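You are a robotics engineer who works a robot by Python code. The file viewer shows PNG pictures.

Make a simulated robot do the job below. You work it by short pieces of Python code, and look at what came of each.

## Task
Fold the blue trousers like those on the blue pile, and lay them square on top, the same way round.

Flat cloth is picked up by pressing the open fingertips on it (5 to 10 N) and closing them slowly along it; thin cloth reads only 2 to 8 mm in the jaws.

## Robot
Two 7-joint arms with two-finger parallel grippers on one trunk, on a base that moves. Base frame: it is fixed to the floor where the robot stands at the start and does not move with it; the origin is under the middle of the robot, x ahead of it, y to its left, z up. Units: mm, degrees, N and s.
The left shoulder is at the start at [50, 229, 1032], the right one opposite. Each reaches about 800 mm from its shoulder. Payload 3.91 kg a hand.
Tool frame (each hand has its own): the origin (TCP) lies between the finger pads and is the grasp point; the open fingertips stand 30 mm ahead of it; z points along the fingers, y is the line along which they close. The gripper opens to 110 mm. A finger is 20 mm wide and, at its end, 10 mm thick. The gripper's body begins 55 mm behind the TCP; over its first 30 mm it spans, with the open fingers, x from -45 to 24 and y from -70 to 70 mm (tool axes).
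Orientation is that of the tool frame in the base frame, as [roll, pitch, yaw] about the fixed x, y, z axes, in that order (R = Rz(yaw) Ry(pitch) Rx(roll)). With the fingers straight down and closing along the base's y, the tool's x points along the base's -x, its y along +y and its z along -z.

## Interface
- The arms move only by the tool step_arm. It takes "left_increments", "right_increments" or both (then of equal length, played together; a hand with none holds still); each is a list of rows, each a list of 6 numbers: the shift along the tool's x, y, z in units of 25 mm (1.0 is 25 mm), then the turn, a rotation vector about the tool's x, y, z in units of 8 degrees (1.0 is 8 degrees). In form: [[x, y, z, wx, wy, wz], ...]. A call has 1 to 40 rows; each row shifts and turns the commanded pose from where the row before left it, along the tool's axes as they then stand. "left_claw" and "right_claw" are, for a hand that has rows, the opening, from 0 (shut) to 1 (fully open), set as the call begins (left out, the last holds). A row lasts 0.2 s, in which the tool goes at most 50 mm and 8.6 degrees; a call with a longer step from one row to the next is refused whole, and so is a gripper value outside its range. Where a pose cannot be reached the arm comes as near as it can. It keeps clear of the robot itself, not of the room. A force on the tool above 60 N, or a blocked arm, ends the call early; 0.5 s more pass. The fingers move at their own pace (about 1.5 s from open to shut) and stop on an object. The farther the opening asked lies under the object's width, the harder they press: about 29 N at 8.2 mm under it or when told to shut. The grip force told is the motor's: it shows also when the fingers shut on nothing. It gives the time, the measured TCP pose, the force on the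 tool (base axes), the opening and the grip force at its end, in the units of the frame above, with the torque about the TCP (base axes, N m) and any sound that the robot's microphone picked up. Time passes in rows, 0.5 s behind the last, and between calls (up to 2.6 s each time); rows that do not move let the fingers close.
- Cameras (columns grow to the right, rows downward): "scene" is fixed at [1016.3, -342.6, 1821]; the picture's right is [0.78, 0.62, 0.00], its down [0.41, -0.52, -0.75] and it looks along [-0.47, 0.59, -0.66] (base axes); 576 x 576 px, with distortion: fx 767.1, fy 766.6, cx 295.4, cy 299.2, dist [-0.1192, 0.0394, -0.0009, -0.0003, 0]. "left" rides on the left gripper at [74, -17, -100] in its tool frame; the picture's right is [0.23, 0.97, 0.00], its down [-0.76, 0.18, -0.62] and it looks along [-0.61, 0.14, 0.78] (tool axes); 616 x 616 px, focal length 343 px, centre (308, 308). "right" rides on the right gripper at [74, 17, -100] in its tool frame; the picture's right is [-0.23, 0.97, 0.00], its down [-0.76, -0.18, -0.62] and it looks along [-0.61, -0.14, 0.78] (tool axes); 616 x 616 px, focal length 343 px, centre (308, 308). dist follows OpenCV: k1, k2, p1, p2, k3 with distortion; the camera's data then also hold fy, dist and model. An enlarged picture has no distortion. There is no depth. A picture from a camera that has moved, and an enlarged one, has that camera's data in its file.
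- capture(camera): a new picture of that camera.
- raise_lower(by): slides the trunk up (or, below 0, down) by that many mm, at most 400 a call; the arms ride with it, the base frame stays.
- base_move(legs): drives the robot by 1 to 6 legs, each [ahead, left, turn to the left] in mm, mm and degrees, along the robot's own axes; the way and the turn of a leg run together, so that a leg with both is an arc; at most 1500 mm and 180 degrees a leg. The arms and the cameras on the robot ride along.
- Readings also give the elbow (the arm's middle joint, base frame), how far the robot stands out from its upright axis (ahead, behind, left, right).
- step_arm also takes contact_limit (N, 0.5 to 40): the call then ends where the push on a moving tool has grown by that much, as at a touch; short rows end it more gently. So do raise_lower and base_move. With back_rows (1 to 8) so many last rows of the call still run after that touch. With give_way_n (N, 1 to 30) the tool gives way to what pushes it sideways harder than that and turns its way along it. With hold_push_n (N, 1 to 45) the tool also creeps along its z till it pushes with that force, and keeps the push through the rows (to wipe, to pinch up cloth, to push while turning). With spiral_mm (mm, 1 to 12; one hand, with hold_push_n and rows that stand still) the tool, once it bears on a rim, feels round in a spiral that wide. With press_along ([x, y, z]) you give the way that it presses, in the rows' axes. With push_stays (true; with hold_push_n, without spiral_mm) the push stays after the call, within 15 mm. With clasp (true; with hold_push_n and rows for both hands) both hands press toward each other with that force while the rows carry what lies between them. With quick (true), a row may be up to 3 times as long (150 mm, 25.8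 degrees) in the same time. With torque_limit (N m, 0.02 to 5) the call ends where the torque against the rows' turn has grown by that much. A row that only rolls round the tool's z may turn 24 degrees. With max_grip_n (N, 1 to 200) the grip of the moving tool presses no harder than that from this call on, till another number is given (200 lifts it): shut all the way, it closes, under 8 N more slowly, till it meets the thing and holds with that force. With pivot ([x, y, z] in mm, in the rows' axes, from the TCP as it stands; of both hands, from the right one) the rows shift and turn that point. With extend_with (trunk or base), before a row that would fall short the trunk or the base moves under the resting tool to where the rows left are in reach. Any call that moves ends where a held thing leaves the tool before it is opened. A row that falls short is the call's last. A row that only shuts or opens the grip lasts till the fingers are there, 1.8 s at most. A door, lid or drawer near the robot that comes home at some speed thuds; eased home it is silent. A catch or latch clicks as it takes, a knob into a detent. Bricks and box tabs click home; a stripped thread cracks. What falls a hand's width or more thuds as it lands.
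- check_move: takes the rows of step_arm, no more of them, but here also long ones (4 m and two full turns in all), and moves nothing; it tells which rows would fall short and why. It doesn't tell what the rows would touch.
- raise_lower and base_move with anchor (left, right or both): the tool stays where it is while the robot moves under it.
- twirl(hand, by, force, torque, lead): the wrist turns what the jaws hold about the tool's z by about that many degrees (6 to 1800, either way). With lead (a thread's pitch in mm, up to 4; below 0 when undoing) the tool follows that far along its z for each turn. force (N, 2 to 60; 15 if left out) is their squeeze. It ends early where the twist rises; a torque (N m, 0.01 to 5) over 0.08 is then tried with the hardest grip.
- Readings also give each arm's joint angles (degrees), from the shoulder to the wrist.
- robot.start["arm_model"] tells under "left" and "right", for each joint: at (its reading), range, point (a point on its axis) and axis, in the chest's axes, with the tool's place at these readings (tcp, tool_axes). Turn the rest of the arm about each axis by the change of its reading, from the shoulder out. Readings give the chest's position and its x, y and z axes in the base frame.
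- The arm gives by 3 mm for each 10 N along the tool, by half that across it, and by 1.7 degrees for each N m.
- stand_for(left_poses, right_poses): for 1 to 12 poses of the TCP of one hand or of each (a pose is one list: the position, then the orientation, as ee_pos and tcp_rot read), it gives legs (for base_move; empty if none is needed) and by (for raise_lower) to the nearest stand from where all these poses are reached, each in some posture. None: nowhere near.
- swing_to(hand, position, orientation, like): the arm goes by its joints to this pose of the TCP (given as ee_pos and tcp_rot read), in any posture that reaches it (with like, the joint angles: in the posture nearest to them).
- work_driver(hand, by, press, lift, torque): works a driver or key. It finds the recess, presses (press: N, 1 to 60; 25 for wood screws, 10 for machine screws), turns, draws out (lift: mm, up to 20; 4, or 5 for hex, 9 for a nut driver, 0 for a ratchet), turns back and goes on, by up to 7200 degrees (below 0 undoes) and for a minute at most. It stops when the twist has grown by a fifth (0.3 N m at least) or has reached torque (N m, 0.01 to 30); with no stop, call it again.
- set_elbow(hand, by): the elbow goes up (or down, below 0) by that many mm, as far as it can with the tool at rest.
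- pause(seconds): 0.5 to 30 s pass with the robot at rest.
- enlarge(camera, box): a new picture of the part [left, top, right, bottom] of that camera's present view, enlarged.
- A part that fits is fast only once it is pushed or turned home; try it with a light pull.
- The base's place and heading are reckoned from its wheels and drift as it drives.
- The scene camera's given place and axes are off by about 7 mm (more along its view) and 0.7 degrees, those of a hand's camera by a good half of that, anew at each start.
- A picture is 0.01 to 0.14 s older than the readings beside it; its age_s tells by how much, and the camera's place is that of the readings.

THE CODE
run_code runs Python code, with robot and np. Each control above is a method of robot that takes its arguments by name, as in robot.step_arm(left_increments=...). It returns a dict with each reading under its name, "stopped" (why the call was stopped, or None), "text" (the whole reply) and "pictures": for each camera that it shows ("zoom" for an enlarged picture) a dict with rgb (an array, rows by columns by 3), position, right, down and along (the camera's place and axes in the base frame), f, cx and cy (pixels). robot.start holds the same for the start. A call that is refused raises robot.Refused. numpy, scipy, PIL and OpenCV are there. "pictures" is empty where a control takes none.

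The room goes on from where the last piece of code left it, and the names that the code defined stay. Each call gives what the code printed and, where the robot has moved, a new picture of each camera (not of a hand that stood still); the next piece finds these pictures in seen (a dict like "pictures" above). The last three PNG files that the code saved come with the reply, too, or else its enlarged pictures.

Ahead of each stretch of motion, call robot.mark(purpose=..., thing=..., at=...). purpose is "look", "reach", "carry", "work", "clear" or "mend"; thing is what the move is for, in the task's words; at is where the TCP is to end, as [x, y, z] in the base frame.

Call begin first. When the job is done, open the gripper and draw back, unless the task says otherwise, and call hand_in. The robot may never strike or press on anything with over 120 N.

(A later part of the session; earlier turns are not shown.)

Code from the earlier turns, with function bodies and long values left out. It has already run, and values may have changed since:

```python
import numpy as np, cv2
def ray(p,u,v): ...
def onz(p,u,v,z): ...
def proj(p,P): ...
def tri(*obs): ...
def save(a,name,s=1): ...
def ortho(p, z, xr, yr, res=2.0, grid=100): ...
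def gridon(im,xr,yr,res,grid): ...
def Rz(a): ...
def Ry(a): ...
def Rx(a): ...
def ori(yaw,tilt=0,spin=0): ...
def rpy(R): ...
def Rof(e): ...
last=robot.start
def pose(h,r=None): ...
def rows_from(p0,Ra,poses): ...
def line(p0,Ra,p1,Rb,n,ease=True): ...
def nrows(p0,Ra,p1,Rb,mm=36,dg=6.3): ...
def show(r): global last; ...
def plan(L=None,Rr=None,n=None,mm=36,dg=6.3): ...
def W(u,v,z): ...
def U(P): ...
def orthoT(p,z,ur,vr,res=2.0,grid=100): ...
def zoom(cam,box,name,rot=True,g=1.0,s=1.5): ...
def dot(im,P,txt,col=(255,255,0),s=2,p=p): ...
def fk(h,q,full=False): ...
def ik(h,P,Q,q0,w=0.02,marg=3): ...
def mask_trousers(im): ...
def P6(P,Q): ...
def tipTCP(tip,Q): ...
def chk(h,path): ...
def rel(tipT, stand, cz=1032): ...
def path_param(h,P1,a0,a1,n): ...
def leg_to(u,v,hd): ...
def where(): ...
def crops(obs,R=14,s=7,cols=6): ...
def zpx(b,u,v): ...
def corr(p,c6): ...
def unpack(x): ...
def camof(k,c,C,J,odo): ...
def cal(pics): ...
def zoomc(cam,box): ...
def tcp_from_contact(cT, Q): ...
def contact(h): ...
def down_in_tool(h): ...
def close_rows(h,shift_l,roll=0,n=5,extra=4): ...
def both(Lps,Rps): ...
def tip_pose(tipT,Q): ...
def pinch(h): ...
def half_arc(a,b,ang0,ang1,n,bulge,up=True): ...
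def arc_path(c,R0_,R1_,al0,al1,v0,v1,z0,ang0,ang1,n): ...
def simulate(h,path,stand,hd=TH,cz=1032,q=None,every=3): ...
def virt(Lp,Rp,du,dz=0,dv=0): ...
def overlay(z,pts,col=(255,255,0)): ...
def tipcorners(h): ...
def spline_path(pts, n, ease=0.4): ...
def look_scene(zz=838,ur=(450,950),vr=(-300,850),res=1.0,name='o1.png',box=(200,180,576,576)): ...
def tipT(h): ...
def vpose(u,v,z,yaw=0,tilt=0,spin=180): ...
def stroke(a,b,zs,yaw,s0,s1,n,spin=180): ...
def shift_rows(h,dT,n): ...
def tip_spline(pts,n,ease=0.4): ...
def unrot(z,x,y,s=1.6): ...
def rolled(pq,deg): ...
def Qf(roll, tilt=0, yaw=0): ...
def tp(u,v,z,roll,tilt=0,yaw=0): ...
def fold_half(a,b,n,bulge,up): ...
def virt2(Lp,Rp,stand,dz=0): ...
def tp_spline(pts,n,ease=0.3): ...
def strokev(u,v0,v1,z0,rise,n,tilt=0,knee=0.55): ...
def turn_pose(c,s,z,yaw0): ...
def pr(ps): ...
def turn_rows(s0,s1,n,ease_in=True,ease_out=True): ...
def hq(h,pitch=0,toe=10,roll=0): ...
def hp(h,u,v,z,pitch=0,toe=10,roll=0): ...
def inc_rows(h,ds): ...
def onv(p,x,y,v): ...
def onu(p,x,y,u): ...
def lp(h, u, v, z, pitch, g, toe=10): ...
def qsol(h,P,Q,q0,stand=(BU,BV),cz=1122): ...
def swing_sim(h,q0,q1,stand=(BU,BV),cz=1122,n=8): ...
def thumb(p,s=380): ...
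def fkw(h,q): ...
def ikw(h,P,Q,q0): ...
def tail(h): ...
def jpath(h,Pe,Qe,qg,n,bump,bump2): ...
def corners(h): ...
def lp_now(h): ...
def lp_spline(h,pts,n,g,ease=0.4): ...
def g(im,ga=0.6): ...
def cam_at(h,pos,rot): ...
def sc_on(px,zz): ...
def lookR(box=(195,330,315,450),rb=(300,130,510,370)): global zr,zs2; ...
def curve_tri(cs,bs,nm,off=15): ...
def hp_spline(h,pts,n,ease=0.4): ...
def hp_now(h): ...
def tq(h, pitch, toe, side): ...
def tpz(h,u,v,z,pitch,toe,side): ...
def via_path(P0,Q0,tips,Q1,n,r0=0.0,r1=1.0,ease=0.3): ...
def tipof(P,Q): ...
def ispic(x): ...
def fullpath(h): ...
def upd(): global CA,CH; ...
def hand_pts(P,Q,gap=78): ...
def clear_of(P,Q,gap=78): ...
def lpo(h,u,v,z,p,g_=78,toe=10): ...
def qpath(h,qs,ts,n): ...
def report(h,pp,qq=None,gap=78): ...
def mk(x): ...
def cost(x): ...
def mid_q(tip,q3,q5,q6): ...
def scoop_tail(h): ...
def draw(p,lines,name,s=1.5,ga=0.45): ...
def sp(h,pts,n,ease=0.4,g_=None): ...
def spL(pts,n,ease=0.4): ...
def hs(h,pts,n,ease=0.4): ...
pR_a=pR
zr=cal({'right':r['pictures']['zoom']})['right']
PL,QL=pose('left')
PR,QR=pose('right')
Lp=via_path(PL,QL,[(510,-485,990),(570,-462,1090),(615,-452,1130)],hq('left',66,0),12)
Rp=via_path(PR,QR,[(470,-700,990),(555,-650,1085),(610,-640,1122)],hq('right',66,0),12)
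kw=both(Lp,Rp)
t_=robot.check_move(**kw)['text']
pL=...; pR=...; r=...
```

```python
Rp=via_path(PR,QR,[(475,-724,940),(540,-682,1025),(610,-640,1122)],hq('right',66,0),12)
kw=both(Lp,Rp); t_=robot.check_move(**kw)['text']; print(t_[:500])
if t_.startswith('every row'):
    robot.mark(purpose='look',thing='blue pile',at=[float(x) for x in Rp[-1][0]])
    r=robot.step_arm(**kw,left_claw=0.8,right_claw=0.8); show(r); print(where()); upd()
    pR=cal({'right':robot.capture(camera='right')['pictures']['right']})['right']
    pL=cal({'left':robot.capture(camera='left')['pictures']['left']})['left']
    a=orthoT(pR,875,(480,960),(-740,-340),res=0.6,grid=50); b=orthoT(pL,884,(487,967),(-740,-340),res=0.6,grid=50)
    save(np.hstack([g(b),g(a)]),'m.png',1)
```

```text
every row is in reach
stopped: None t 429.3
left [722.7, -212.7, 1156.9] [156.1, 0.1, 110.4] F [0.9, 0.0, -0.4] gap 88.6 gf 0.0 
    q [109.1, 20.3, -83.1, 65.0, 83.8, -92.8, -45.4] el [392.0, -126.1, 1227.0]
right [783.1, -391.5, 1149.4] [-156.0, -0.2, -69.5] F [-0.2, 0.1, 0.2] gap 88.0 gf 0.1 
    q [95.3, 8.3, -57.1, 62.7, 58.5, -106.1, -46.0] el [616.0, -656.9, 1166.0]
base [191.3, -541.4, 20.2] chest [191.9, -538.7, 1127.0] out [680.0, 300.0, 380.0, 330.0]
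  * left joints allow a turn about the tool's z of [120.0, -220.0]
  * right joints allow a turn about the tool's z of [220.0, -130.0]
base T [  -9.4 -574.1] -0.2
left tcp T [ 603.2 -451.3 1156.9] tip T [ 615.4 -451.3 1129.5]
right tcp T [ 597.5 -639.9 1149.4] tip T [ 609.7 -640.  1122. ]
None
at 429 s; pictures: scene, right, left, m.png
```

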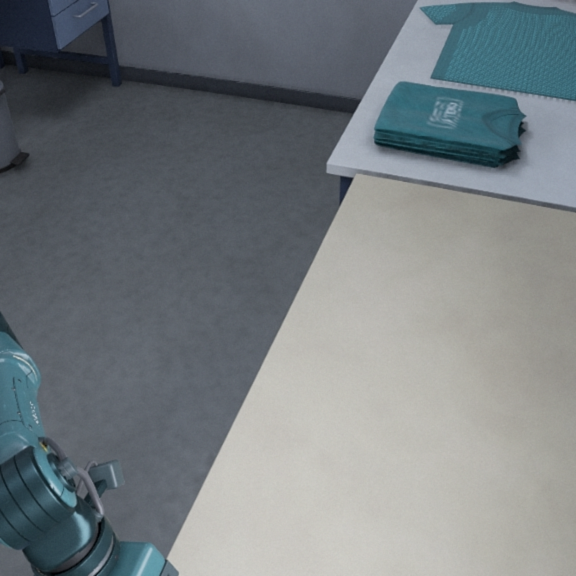

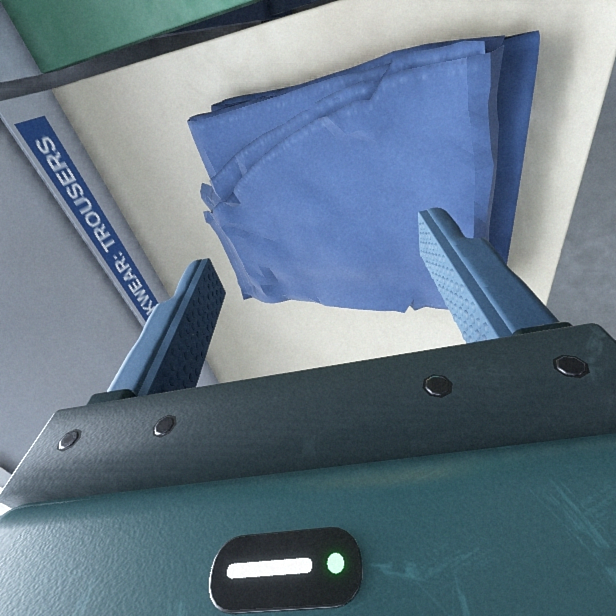

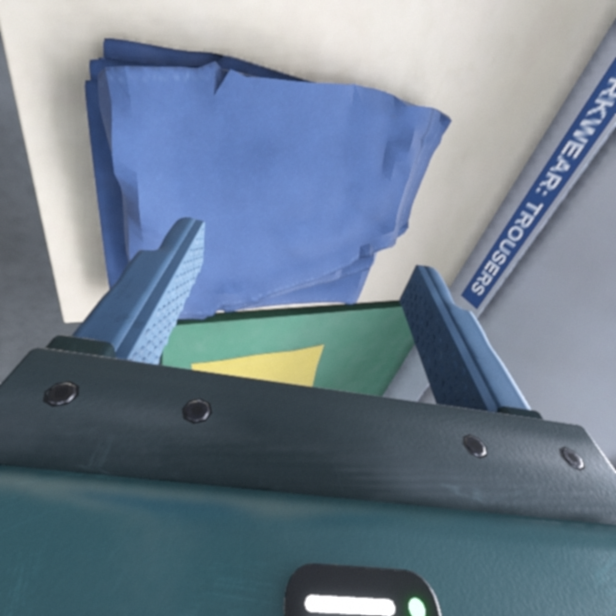

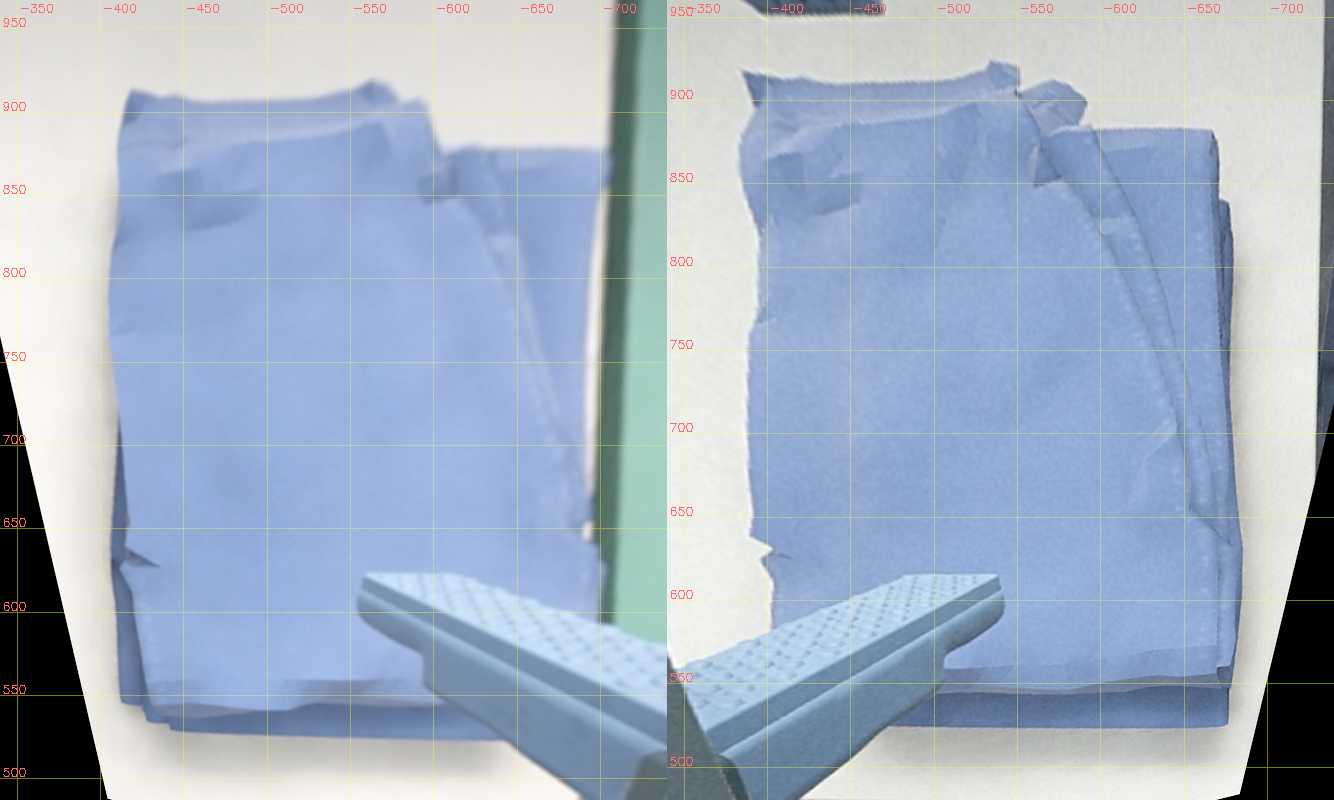

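```python
r=robot.enlarge(camera='right',box=[170,0,560,330]); zr=cal({'right':r['pictures']['zoom']})['right']; save(g(zr['rgb'],0.7),'z1.png',1.7)
r=robot.enlarge(camera='left',box=[70,10,470,340]); zl=cal({'left':r['pictures']['zoom']})['left']; save(g(zl['rgb'],0.7),'z2.png',1.7)
r=robot.enlarge(camera='right',box=[150,90,370,310]); save(g(r['pictures']['zoom']['rgb'],0.7),'z3.png',1.5)
print(zr['rgb'].shape,zl['rgb'].shape)
```

```text
(616, 616, 3) (616, 616, 3)
at 429 s; pictures: z1.png, z2.png, z3.png
```

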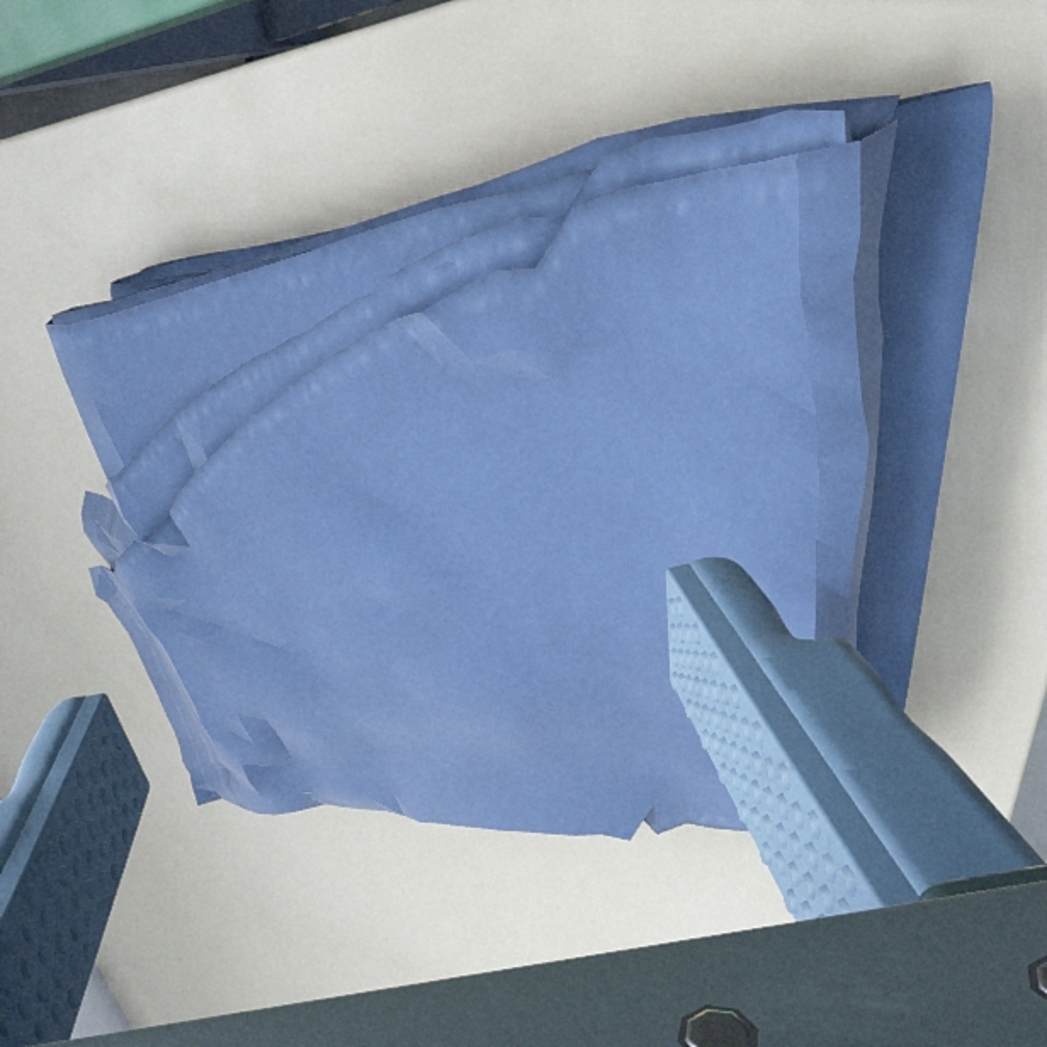

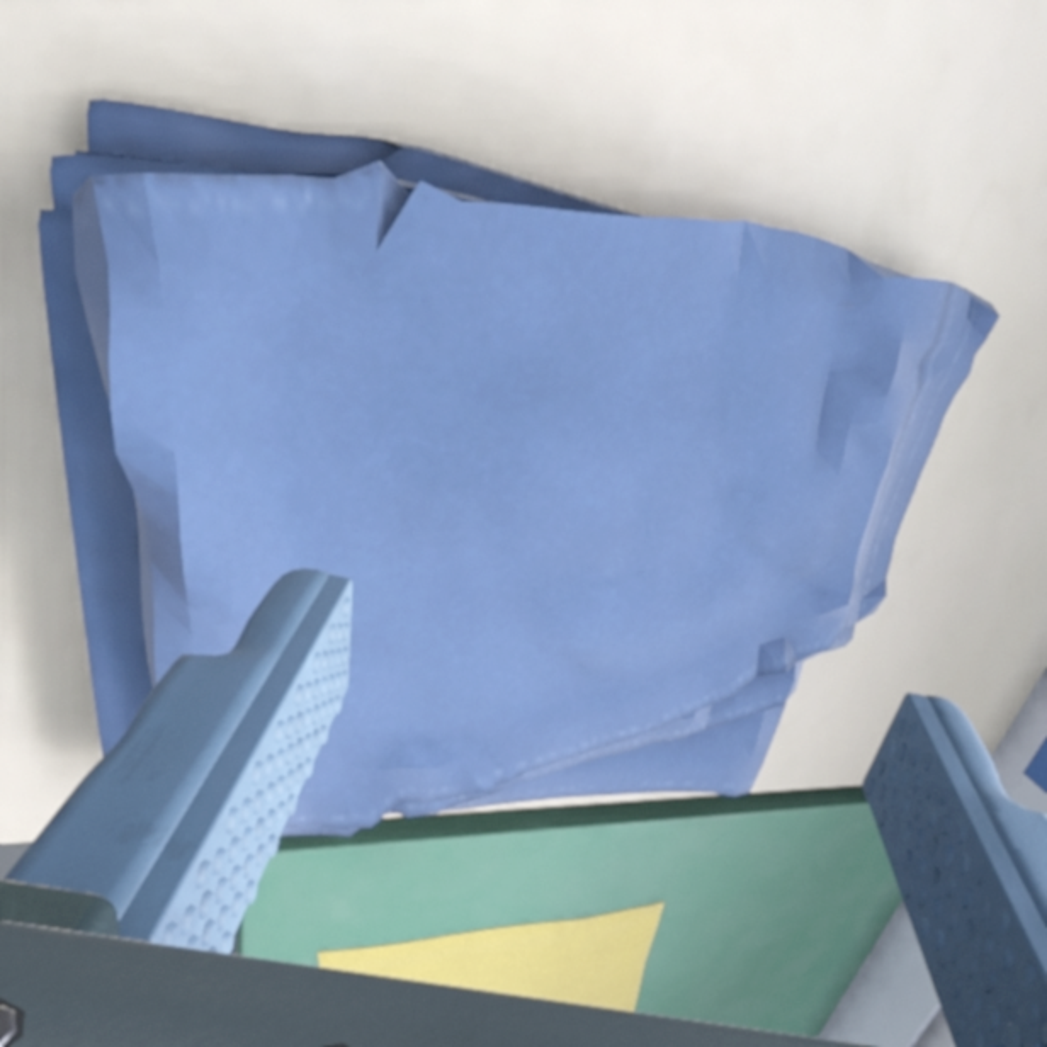

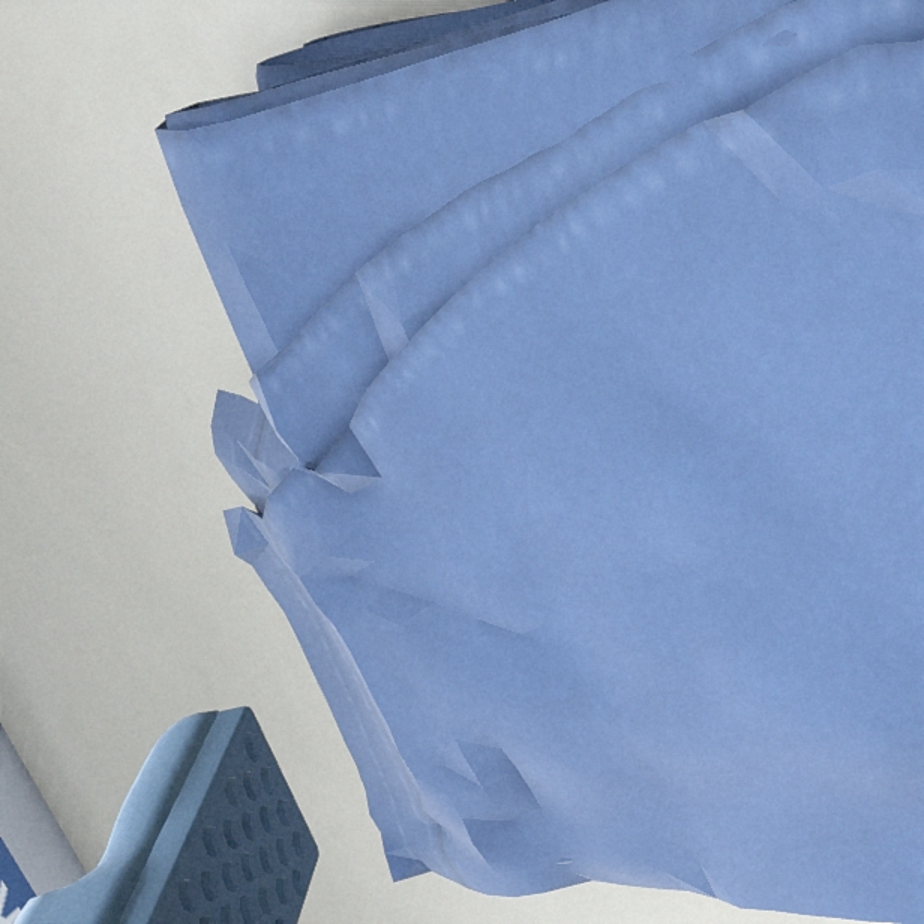

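```python
s=1.7
for nm,px,zs_ in [('pile near R',(991,83),(845,850)),('mine near R low',(898,97),(862,870)),('mine near R top',(860,142),(885,892)),('pile far R',(112,285),(846,852)),('pile far R low',(143,268),(824,830)),('mine far R',(48,323),(875,885,892)),('mine right edge',(600,138),(860,865)),('mine near mid low',(872,480),(870,878)),('pile near mid',(938,480),(850,856)),('band R2',(86,492),(860,870,880)),('band R1',(91,569),(870,880,890))]:
    print(nm,[np.round(U(onz(zr,px[0]/s,px[1]/s,z))) for z in zs_])
for nm,px,zs_ in [('pile near L',(40,212),(858,864)),('pile near L2',(52,157),(852,858)),('mine near L',(76,195),(880,888)),('mine near L top',(95,176),(893,900)),('pile left',(400,146),(845,850))]:
    print(nm,[np.round(U(onz(zl,px[0]/s,px[1]/s,z))-np.array([7,0,0])) for z in zs_])
for nm,a,b in [('crotch',(630,840),(420,182)),('crotch2',(658,833),(382,161)),('notch',(652,806),(379,249)),('band L',(197,804),(997,316)),('far R',(48,323),(750,793)),('pleat',(189,546),(757,675))]:
    t=tri((zr,a[0]/s,a[1]/s),(zl,b[0]/s,b[1]/s)); print(nm,np.round(U(t[0])),t[1])
```

```text
pile near R [array([ 523., -673.,  845.]), array([ 524., -673.,  850.])]
mine near R low [array([ 547., -676.,  862.]), array([ 547., -677.,  870.])]
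mine near R top [array([ 556., -670.,  885.]), array([ 556., -671.,  892.])]
pile far R [array([ 861., -673.,  846.]), array([ 856., -673.,  852.])]
pile far R low [array([ 858., -674.,  824.]), array([ 853., -675.,  830.])]
mine far R [array([ 880., -667.,  875.]), array([ 871., -668.,  885.]), array([ 864., -669.,  892.])]
mine right edge [array([ 634., -684.,  860.]), array([ 633., -684.,  865.])]
mine near mid low [array([ 544., -566.,  870.]), array([ 544., -570.,  878.])]
pile near mid [array([ 522., -557.,  850.]), array([ 523., -559.,  856.])]
band R2 [array([ 914., -586.,  860.]), array([ 904., -589.,  870.]), array([ 894., -593.,  880.])]
band R1 [array([ 924., -547.,  870.]), array([ 913., -552.,  880.]), array([ 903., -556.,  890.])]
pile near L [array([ 521., -447.,  858.]), array([ 522., -446.,  864.])]
pile near L2 [array([ 526., -433.,  852.]), array([ 527., -432.,  858.])]
mine near L [array([ 532., -437.,  880.]), array([ 533., -436.,  888.])]
mine near L top [array([ 538., -429.,  893.]), array([ 538., -428.,  900.])]
pile left [array([ 635., -410.,  845.]), array([ 634., -410.,  850.])]
crotch [ 633. -413.  903.] [2.0, 2.0]
crotch2 [ 622. -411.  893.] [2.7, 2.7]
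notch [ 622. -434.  901.] [1.8, 1.8]
band L [ 883. -416.  911.] [1.9, 1.9]
far R [ 844. -672.  918.] [2.8, 2.8]
pleat [ 806. -582.  930.] [3.8, 3.8]
at 429 s; pictures: none, as the robot has not moved
```

```python
PL,QL=pose('left'); PR,QR=pose('right')
for pit in (88,80):
    Lp=via_path(PL,QL,[(632,-478,1000),(644,-490,930),(646,-491,899)],tq('left',pit,0,4),12)
    Rp=via_path(PR,QR,[(628,-636,995),(640,-633,925),(642,-632,893)],tq('right',pit,0,4),12)
    ext={h:[tpz(h,u-14,v,z-22,pit,0,4)] for h,(u,v,z) in (('left',(646,-491,899)),('right',(642,-632,893)))}
    t_=robot.check_move(**both(Lp+ext['left'],Rp+ext['right']))['text']; print(pit,t_[:500])
    print(np.round(ikw('right',*Rp[-1],np.array(last['right_joint angles']))[0]))
```

```text
88 every row is in reach
[ 86. -11. -57.   9.  59. -88. -72.]
80 every row is in reach
[ 78.   3. -61.  42.  58. -89. -56.]
at 429 s; pictures: scene
```

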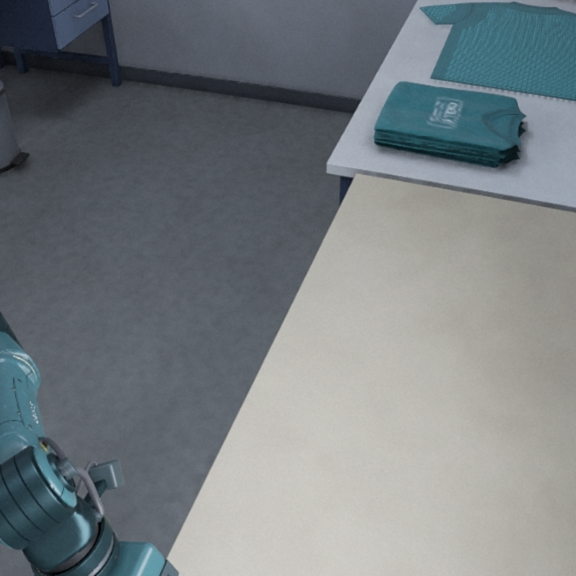

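```python
pit=80
Lp=via_path(PL,QL,[(628,-478,1000),(636,-490,930),(637,-491,897)],tq('left',pit,0,4),11)
Rp=via_path(PR,QR,[(624,-636,995),(632,-633,925),(633,-632,890)],tq('right',pit,0,4),11)
robot.mark(purpose='reach',thing='blue trousers',at=[float(x) for x in Rp[-1][0]])
r=robot.step_arm(**both(Lp,Rp),left_claw=0.13,right_claw=0.13); show(r); print(where()); upd()
pR0=cal({'right':robot.capture(camera='right')['pictures']['right']})['right']
pL0=cal({'left':robot.capture(camera='left')['pictures']['left']})['left']
```

```text
stopped: None t 432.2
left [763.3, -237.9, 926.6] [170.1, 4.0, 110.4] F [0.9, 0.0, -0.1] gap 16.1 gf 0.2 
    q [87.4, 10.4, -87.4, 48.2, 83.7, -79.7, -51.5] el [436.0, -166.1, 1115.2]
right [808.6, -374.8, 919.1] [-170.1, 4.2, -69.8] F [-0.5, 0.0, 0.7] gap 12.8 gf 0.3 
    q [75.8, 4.4, -59.9, 47.4, 57.0, -90.0, -53.5] el [604.9, -636.9, 1060.9]
base [191.3, -541.4, 20.2] chest [191.7, -538.8, 1127.8] out [690.0, 300.0, 330.0, 310.0]
  * left joints allow a turn about the tool's z of [120.0, -220.0]
  * right joints allow a turn about the tool's z of [240.0, -120.0]
base T [  -9.4 -574.1] -0.2
left tcp T [ 632.5 -489.   926.6] tip T [ 637.7 -491.1  897.1]
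right tcp T [ 627.2 -633.1  919.1] tip T [ 632.4 -631.   889.6]
None
at 432 s; pictures: scene, right, left
```

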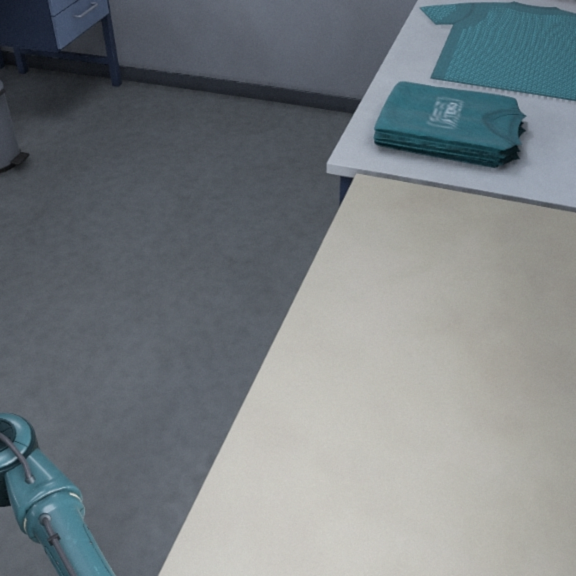

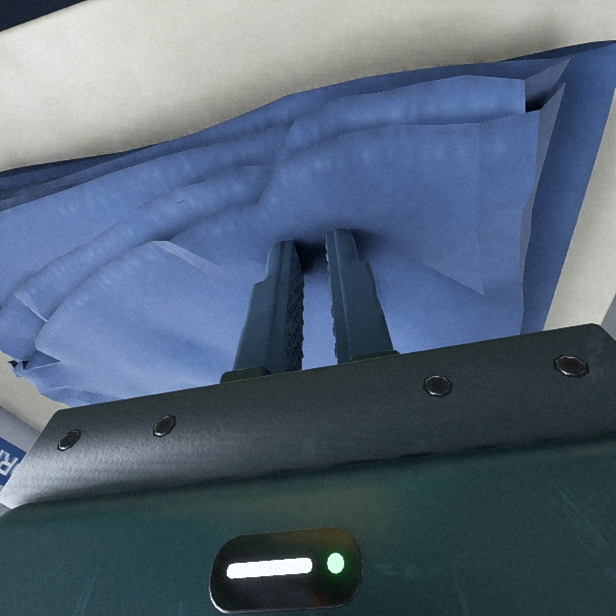

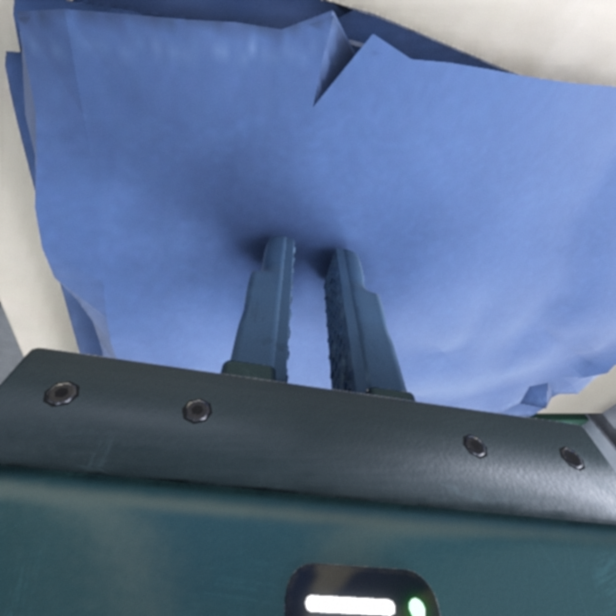

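```python
robot.mark(purpose='work',thing='blue trousers',at=[float(x) for x in W(615,-633,905)])
Zr=[[0,0,0,0,0,0]]*7
r=robot.step_arm(left_increments=Zr,right_increments=Zr,hold_push_n=6); show(r); print(where()); upd()
pR1=cal({'right':robot.capture(camera='right')['pictures']['right']})['right']
pL1=cal({'left':robot.capture(camera='left')['pictures']['left']})['left']
```

```text
stopped: None t 433.8
left [765.4, -237.8, 915.4] [170.1, 4.1, 110.4] F [-0.8, -0.1, 4.5] gap 14.2 gf 0.2 
    q [86.2, 9.6, -87.4, 46.6, 83.2, -78.6, -52.3] el [437.9, -170.0, 1109.1]
right [809.2, -374.5, 913.7] [-170.1, 4.2, -69.7] F [-1.3, -0.6, 3.8] gap 12.8 gf 0.2 
    q [75.4, 4.0, -60.0, 46.5, 56.8, -89.2, -54.0] el [604.1, -635.9, 1060.1]
base [191.2, -541.4, 20.2] chest [190.8, -539.0, 1127.8] out [690.0, 300.0, 320.0, 310.0]
  * left joints allow a turn about the tool's z of [120.0, -220.0]
  * right joints allow a turn about the tool's z of [240.0, -120.0]
base T [  -9.5 -574.1] -0.2
left tcp T [ 634.5 -489.7  915.4] tip T [ 639.7 -491.8  885.9]
right tcp T [ 627.9 -633.1  913.7] tip T [ 633.1 -630.9  884.2]
None
at 434 s; pictures: scene, right, left
```

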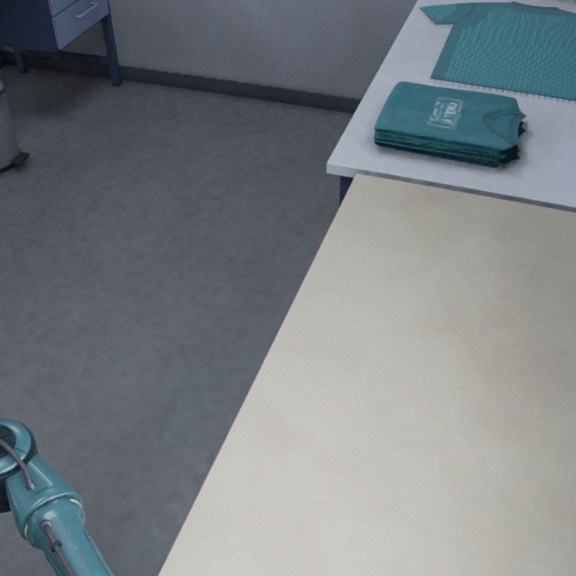

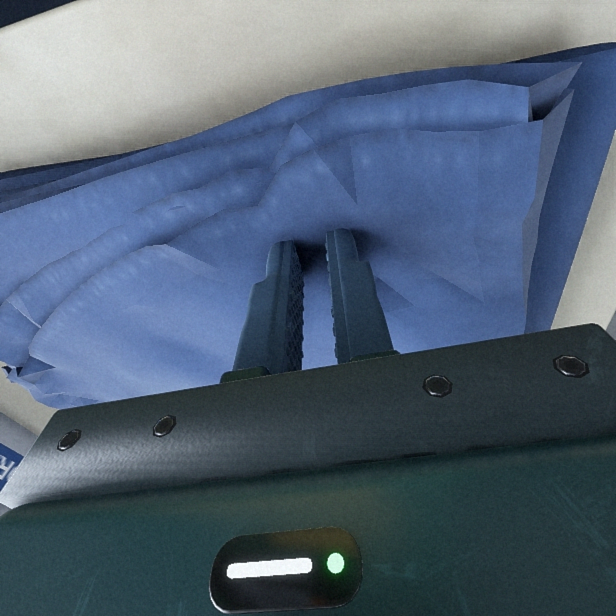

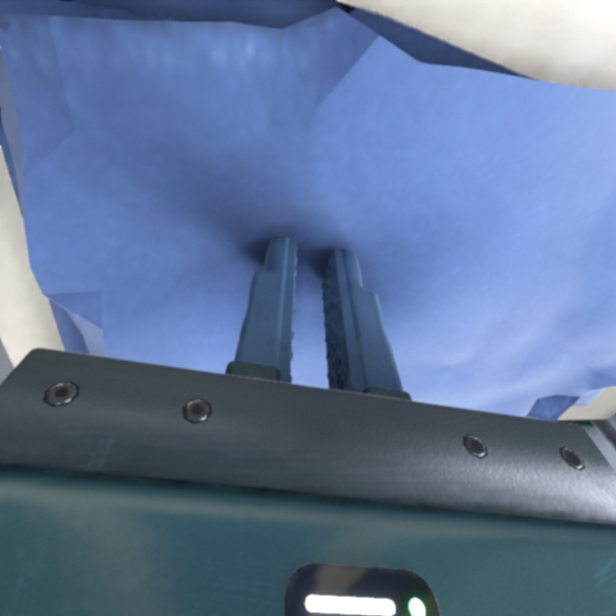

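```python
dl=[(0,0,0),(-2,0,0),(-3.5,0,0),(-3.5,0,0),(-2,0,0),(0,0,0)]
dr=[(0,0,0),(-3,0,0),(-4.5,0,0),(-4.5,0,0),(-3,0,0),(0,0,0)]
r=robot.step_arm(left_increments=inc_rows('left',dl),right_increments=inc_rows('right',dr),hold_push_n=6); show(r); print(where()); upd()
pR2=cal({'right':robot.capture(camera='right')['pictures']['right']})['right']
pL2=cal({'left':robot.capture(camera='left')['pictures']['left']})['left']
a=orthoT(pR1,872,(490,800),(-720,-560),res=0.4,grid=50); b=orthoT(pR2,872,(490,800),(-720,-560),res=0.4,grid=50)
save(np.hstack([g(a),g(b)]),'m.png',1)
```

```text
stopped: None t 435.4
left [757.3, -240.4, 914.6] [169.6, 4.1, 110.5] F [4.0, 2.5, 6.4] gap 13.3 gf 0.0 
    q [86.0, 12.0, -87.5, 51.9, 82.3, -78.4, -49.2] el [432.0, -158.0, 1107.8]
right [797.4, -378.4, 912.7] [-169.7, 4.1, -69.7] F [2.9, 1.5, 6.4] gap 14.5 gf 0.1 
    q [73.6, 6.6, -59.9, 53.4, 56.3, -90.8, -50.6] el [606.1, -649.0, 1049.7]
base [191.3, -541.4, 20.2] chest [191.2, -538.8, 1127.8] out [680.0, 300.0, 340.0, 320.0]
  * left joints allow a turn about the tool's z of [120.0, -220.0]
  * right joints allow a turn about the tool's z of [250.0, -120.0]
base T [  -9.4 -574.1] -0.2
left tcp T [ 626.  -489.3  914.6] tip T [ 631.4 -491.4  885.2]
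right tcp T [ 615.5 -632.6  912.7] tip T [ 620.9 -630.5  883.3]
None
at 436 s; pictures: scene, right, left, m.png
```

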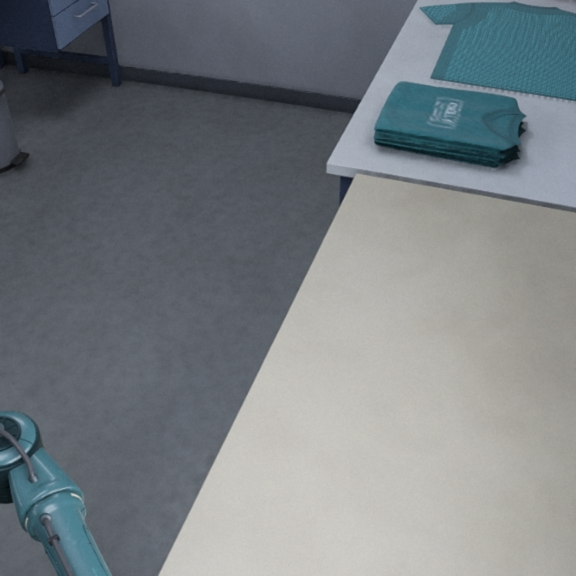

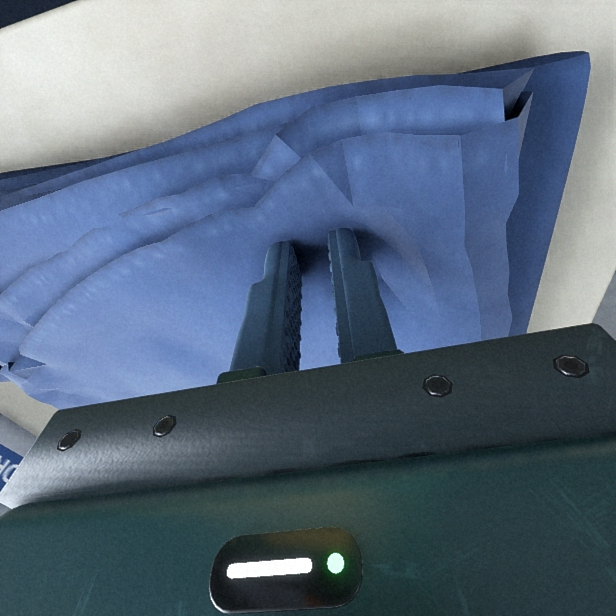

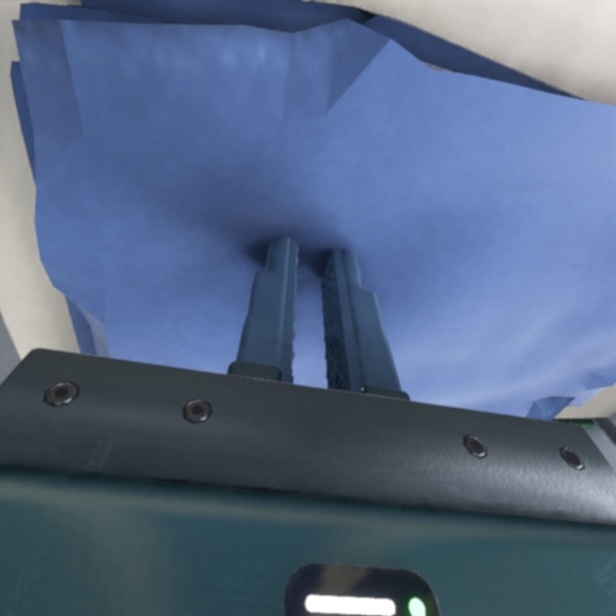

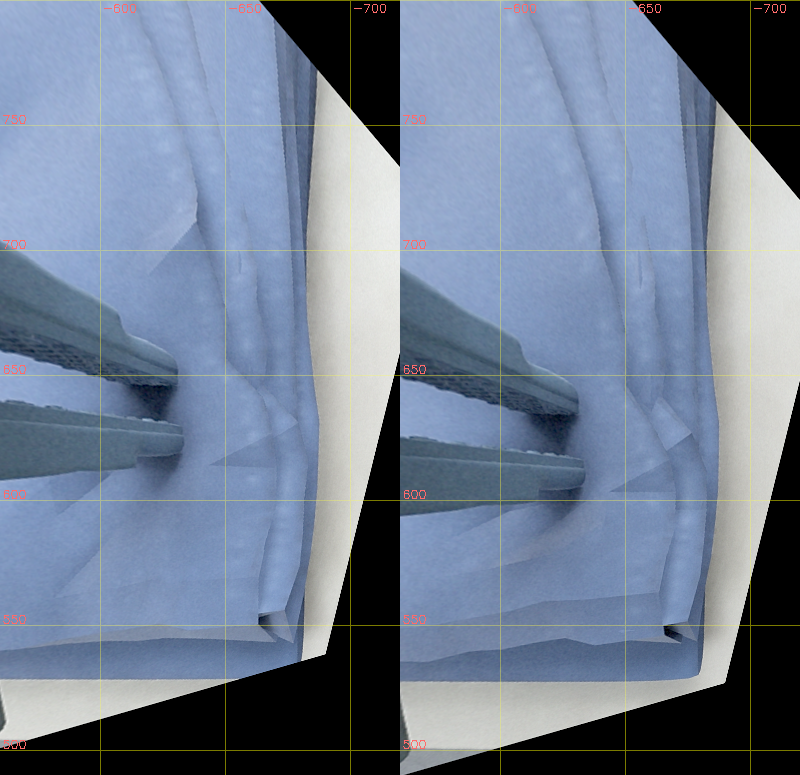

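```python
robot.mark(purpose='clear',thing='blue trousers',at=[float(x) for x in W(597,-640,1149)])
r=robot.step_arm(left_increments=inc_rows('left',[(1,0,12),(0,0,22)]),right_increments=inc_rows('right',[(1,0,12),(0,0,22)])); show(r)
PL,QL=pose('left'); PR,QR=pose('right')
Lp=via_path(PL,QL,[(625,-470,1030),(615,-452,1130)],hq('left',66,0),8)
Rp=via_path(PR,QR,[(616,-636,1025),(610,-640,1122)],hq('right',66,0),8)
r=robot.step_arm(**both(Lp,Rp),left_claw=1.0,right_claw=1.0); show(r); print(where()); upd()
pR3=cal({'right':robot.capture(camera='right')['pictures']['right']})['right']
pL3=cal({'left':robot.capture(camera='left')['pictures']['left']})['left']
a=orthoT(pR3,875,(480,960),(-740,-340),res=0.6,grid=50); b=orthoT(pL3,884,(487,967),(-740,-340),res=0.6,grid=50)
save(np.hstack([g(b),g(a)]),'m.png',1)
r=robot.enlarge(camera='right',box=[170,0,560,330]); zr=cal({'right':r['pictures']['zoom']})['right']; save(g(zr['rgb'],0.7),'z1.png',1.7)
r=robot.enlarge(camera='left',box=[70,10,470,340]); zl=cal({'left':r['pictures']['zoom']})['left']; save(g(zl['rgb'],0.7),'z2.png',1.7)
```

```text
stopped: None t 437.0
left [757.1, -241.4, 944.6] [170.0, 4.0, 110.4] F [1.0, 0.4, -0.4] gap 14.2 gf 0.1 
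    q [88.6, 11.9, -85.9, 51.9, 83.1, -81.9, -49.4] el [432.9, -159.0, 1121.1]
right [796.9, -378.5, 943.0] [-169.9, 4.1, -69.7] F [-0.3, 0.2, 0.1] gap 14.8 gf 0.1 
    q [76.3, 6.3, -58.7, 53.7, 57.3, -94.1, -50.5] el [609.0, -646.9, 1064.1]
base [191.3, -541.4, 20.2] chest [191.9, -538.8, 1127.7] out [680.0, 300.0, 340.0, 320.0]
  * left joints allow a turn about the tool's z of [120.0, -220.0]
  * right joints allow a turn about the tool's z of [250.0, -120.0]
stopped: None t 439.1
left [722.5, -213.7, 1157.4] [155.9, 0.1, 110.3] F [1.2, 0.1, -0.5] gap 110.0 gf 0.1 
    q [108.0, 20.3, -81.2, 65.7, 82.0, -93.6, -45.2] el [393.1, -124.9, 1223.1]
right [784.7, -391.5, 1149.1] [-156.0, 0.2, -69.6] F [-0.3, 0.0, 0.1] gap 109.6 gf 0.1 
    q [93.9, 7.6, -54.4, 62.5, 56.0, -107.0, -46.9] el [616.1, -653.0, 1160.8]
base [191.3, -541.4, 20.2] chest [192.1, -538.9, 1128.0] out [680.0, 300.0, 390.0, 330.0]
  * left joints allow a turn about the tool's z of [120.0, -220.0]
  * right joints allow a turn about the tool's z of [220.0, -130.0]
base T [  -9.4 -574.1] -0.2
left tcp T [ 602.7 -452.1 1157.4] tip T [ 614.9 -452.2 1130. ]
right tcp T [ 599.  -640.5 1149.1] tip T [ 611.2 -640.4 1121.7]
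None
at 439 s; pictures: scene, right, left, m.png, z1.png, z2.png
```

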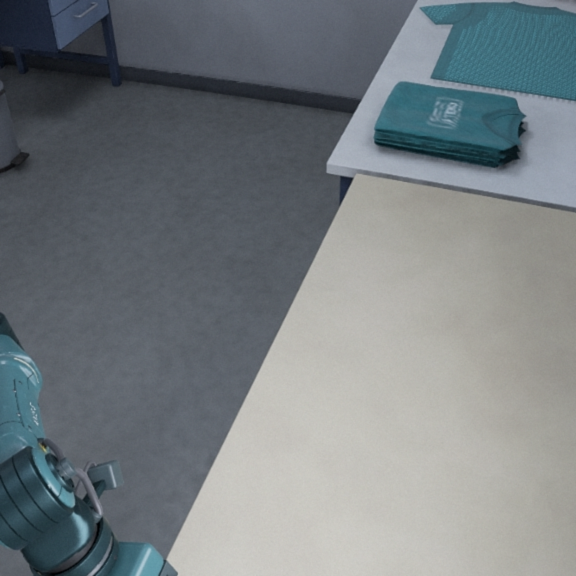

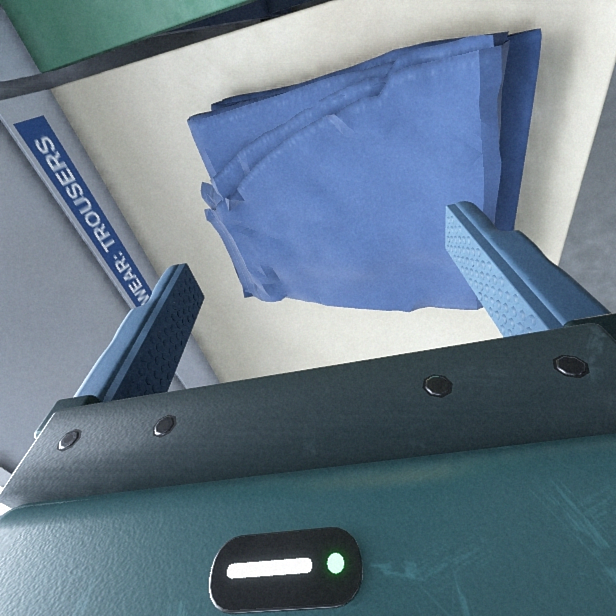

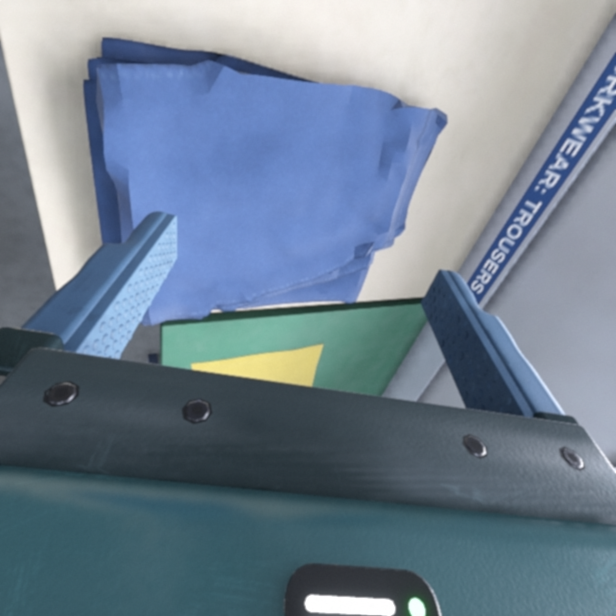

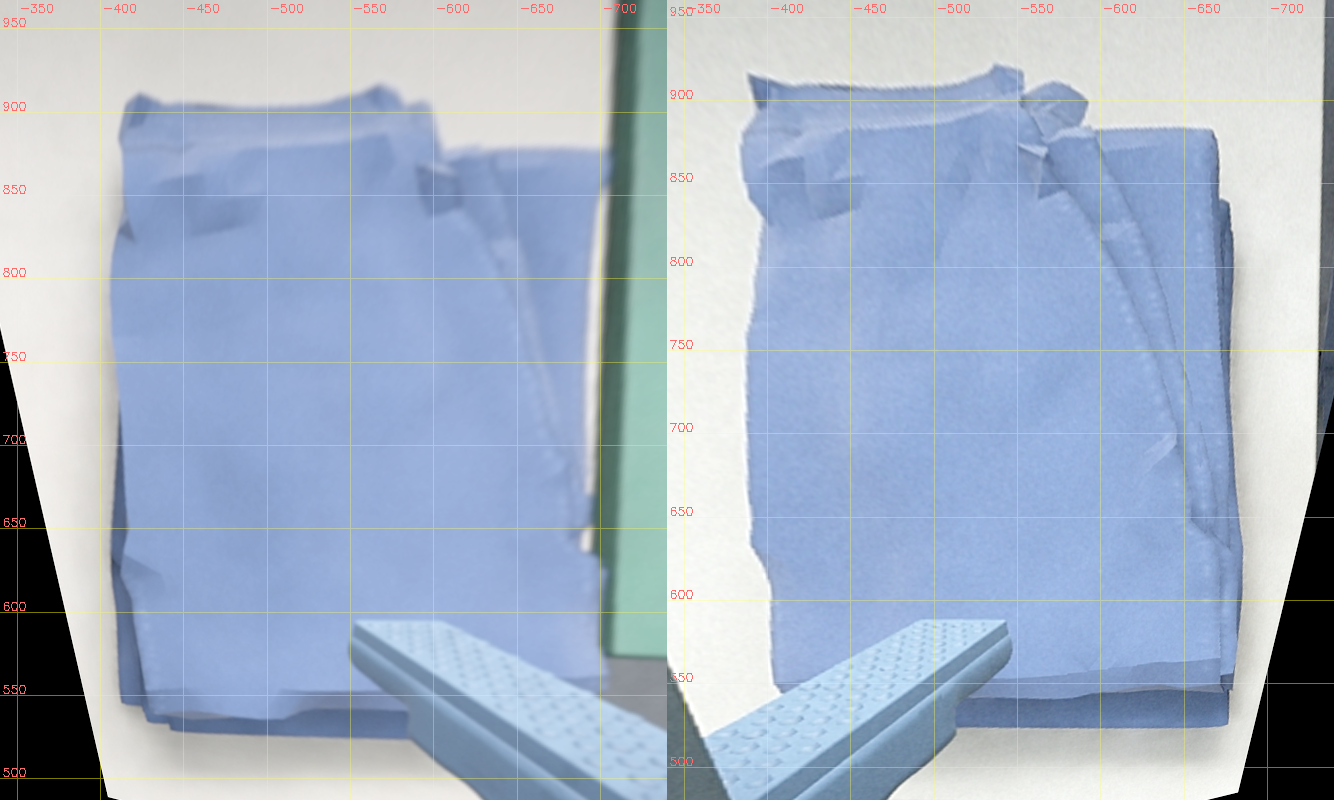

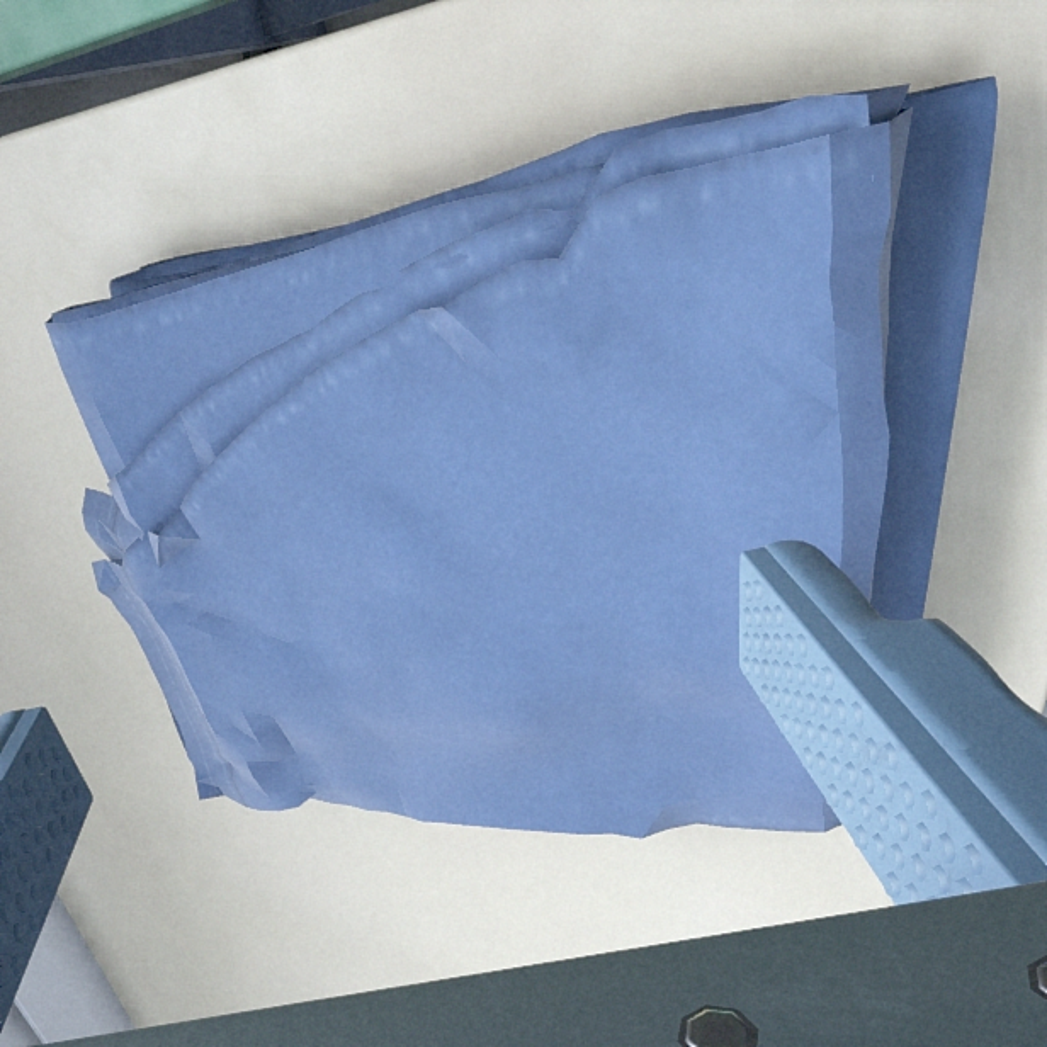

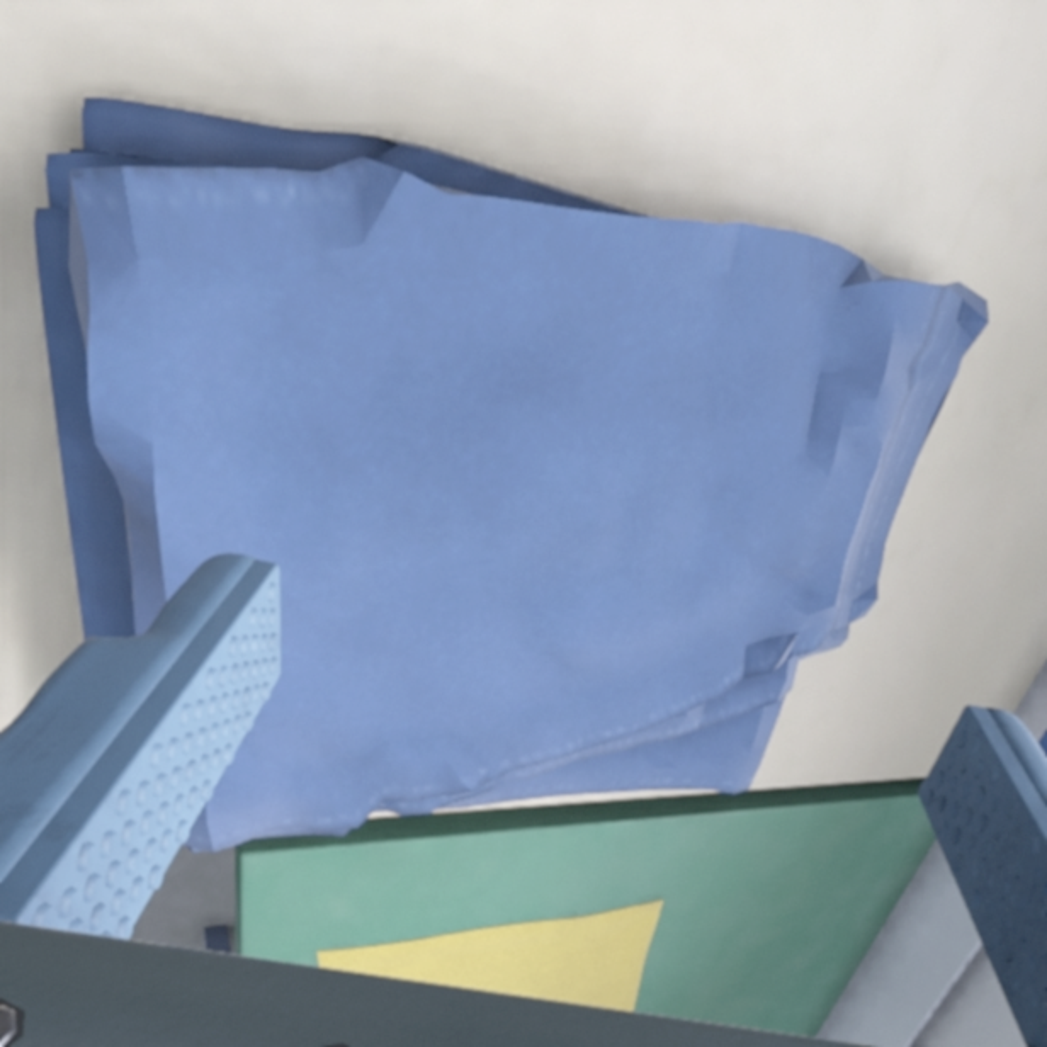

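Request:
hand_in()

```text
Handed in.
```

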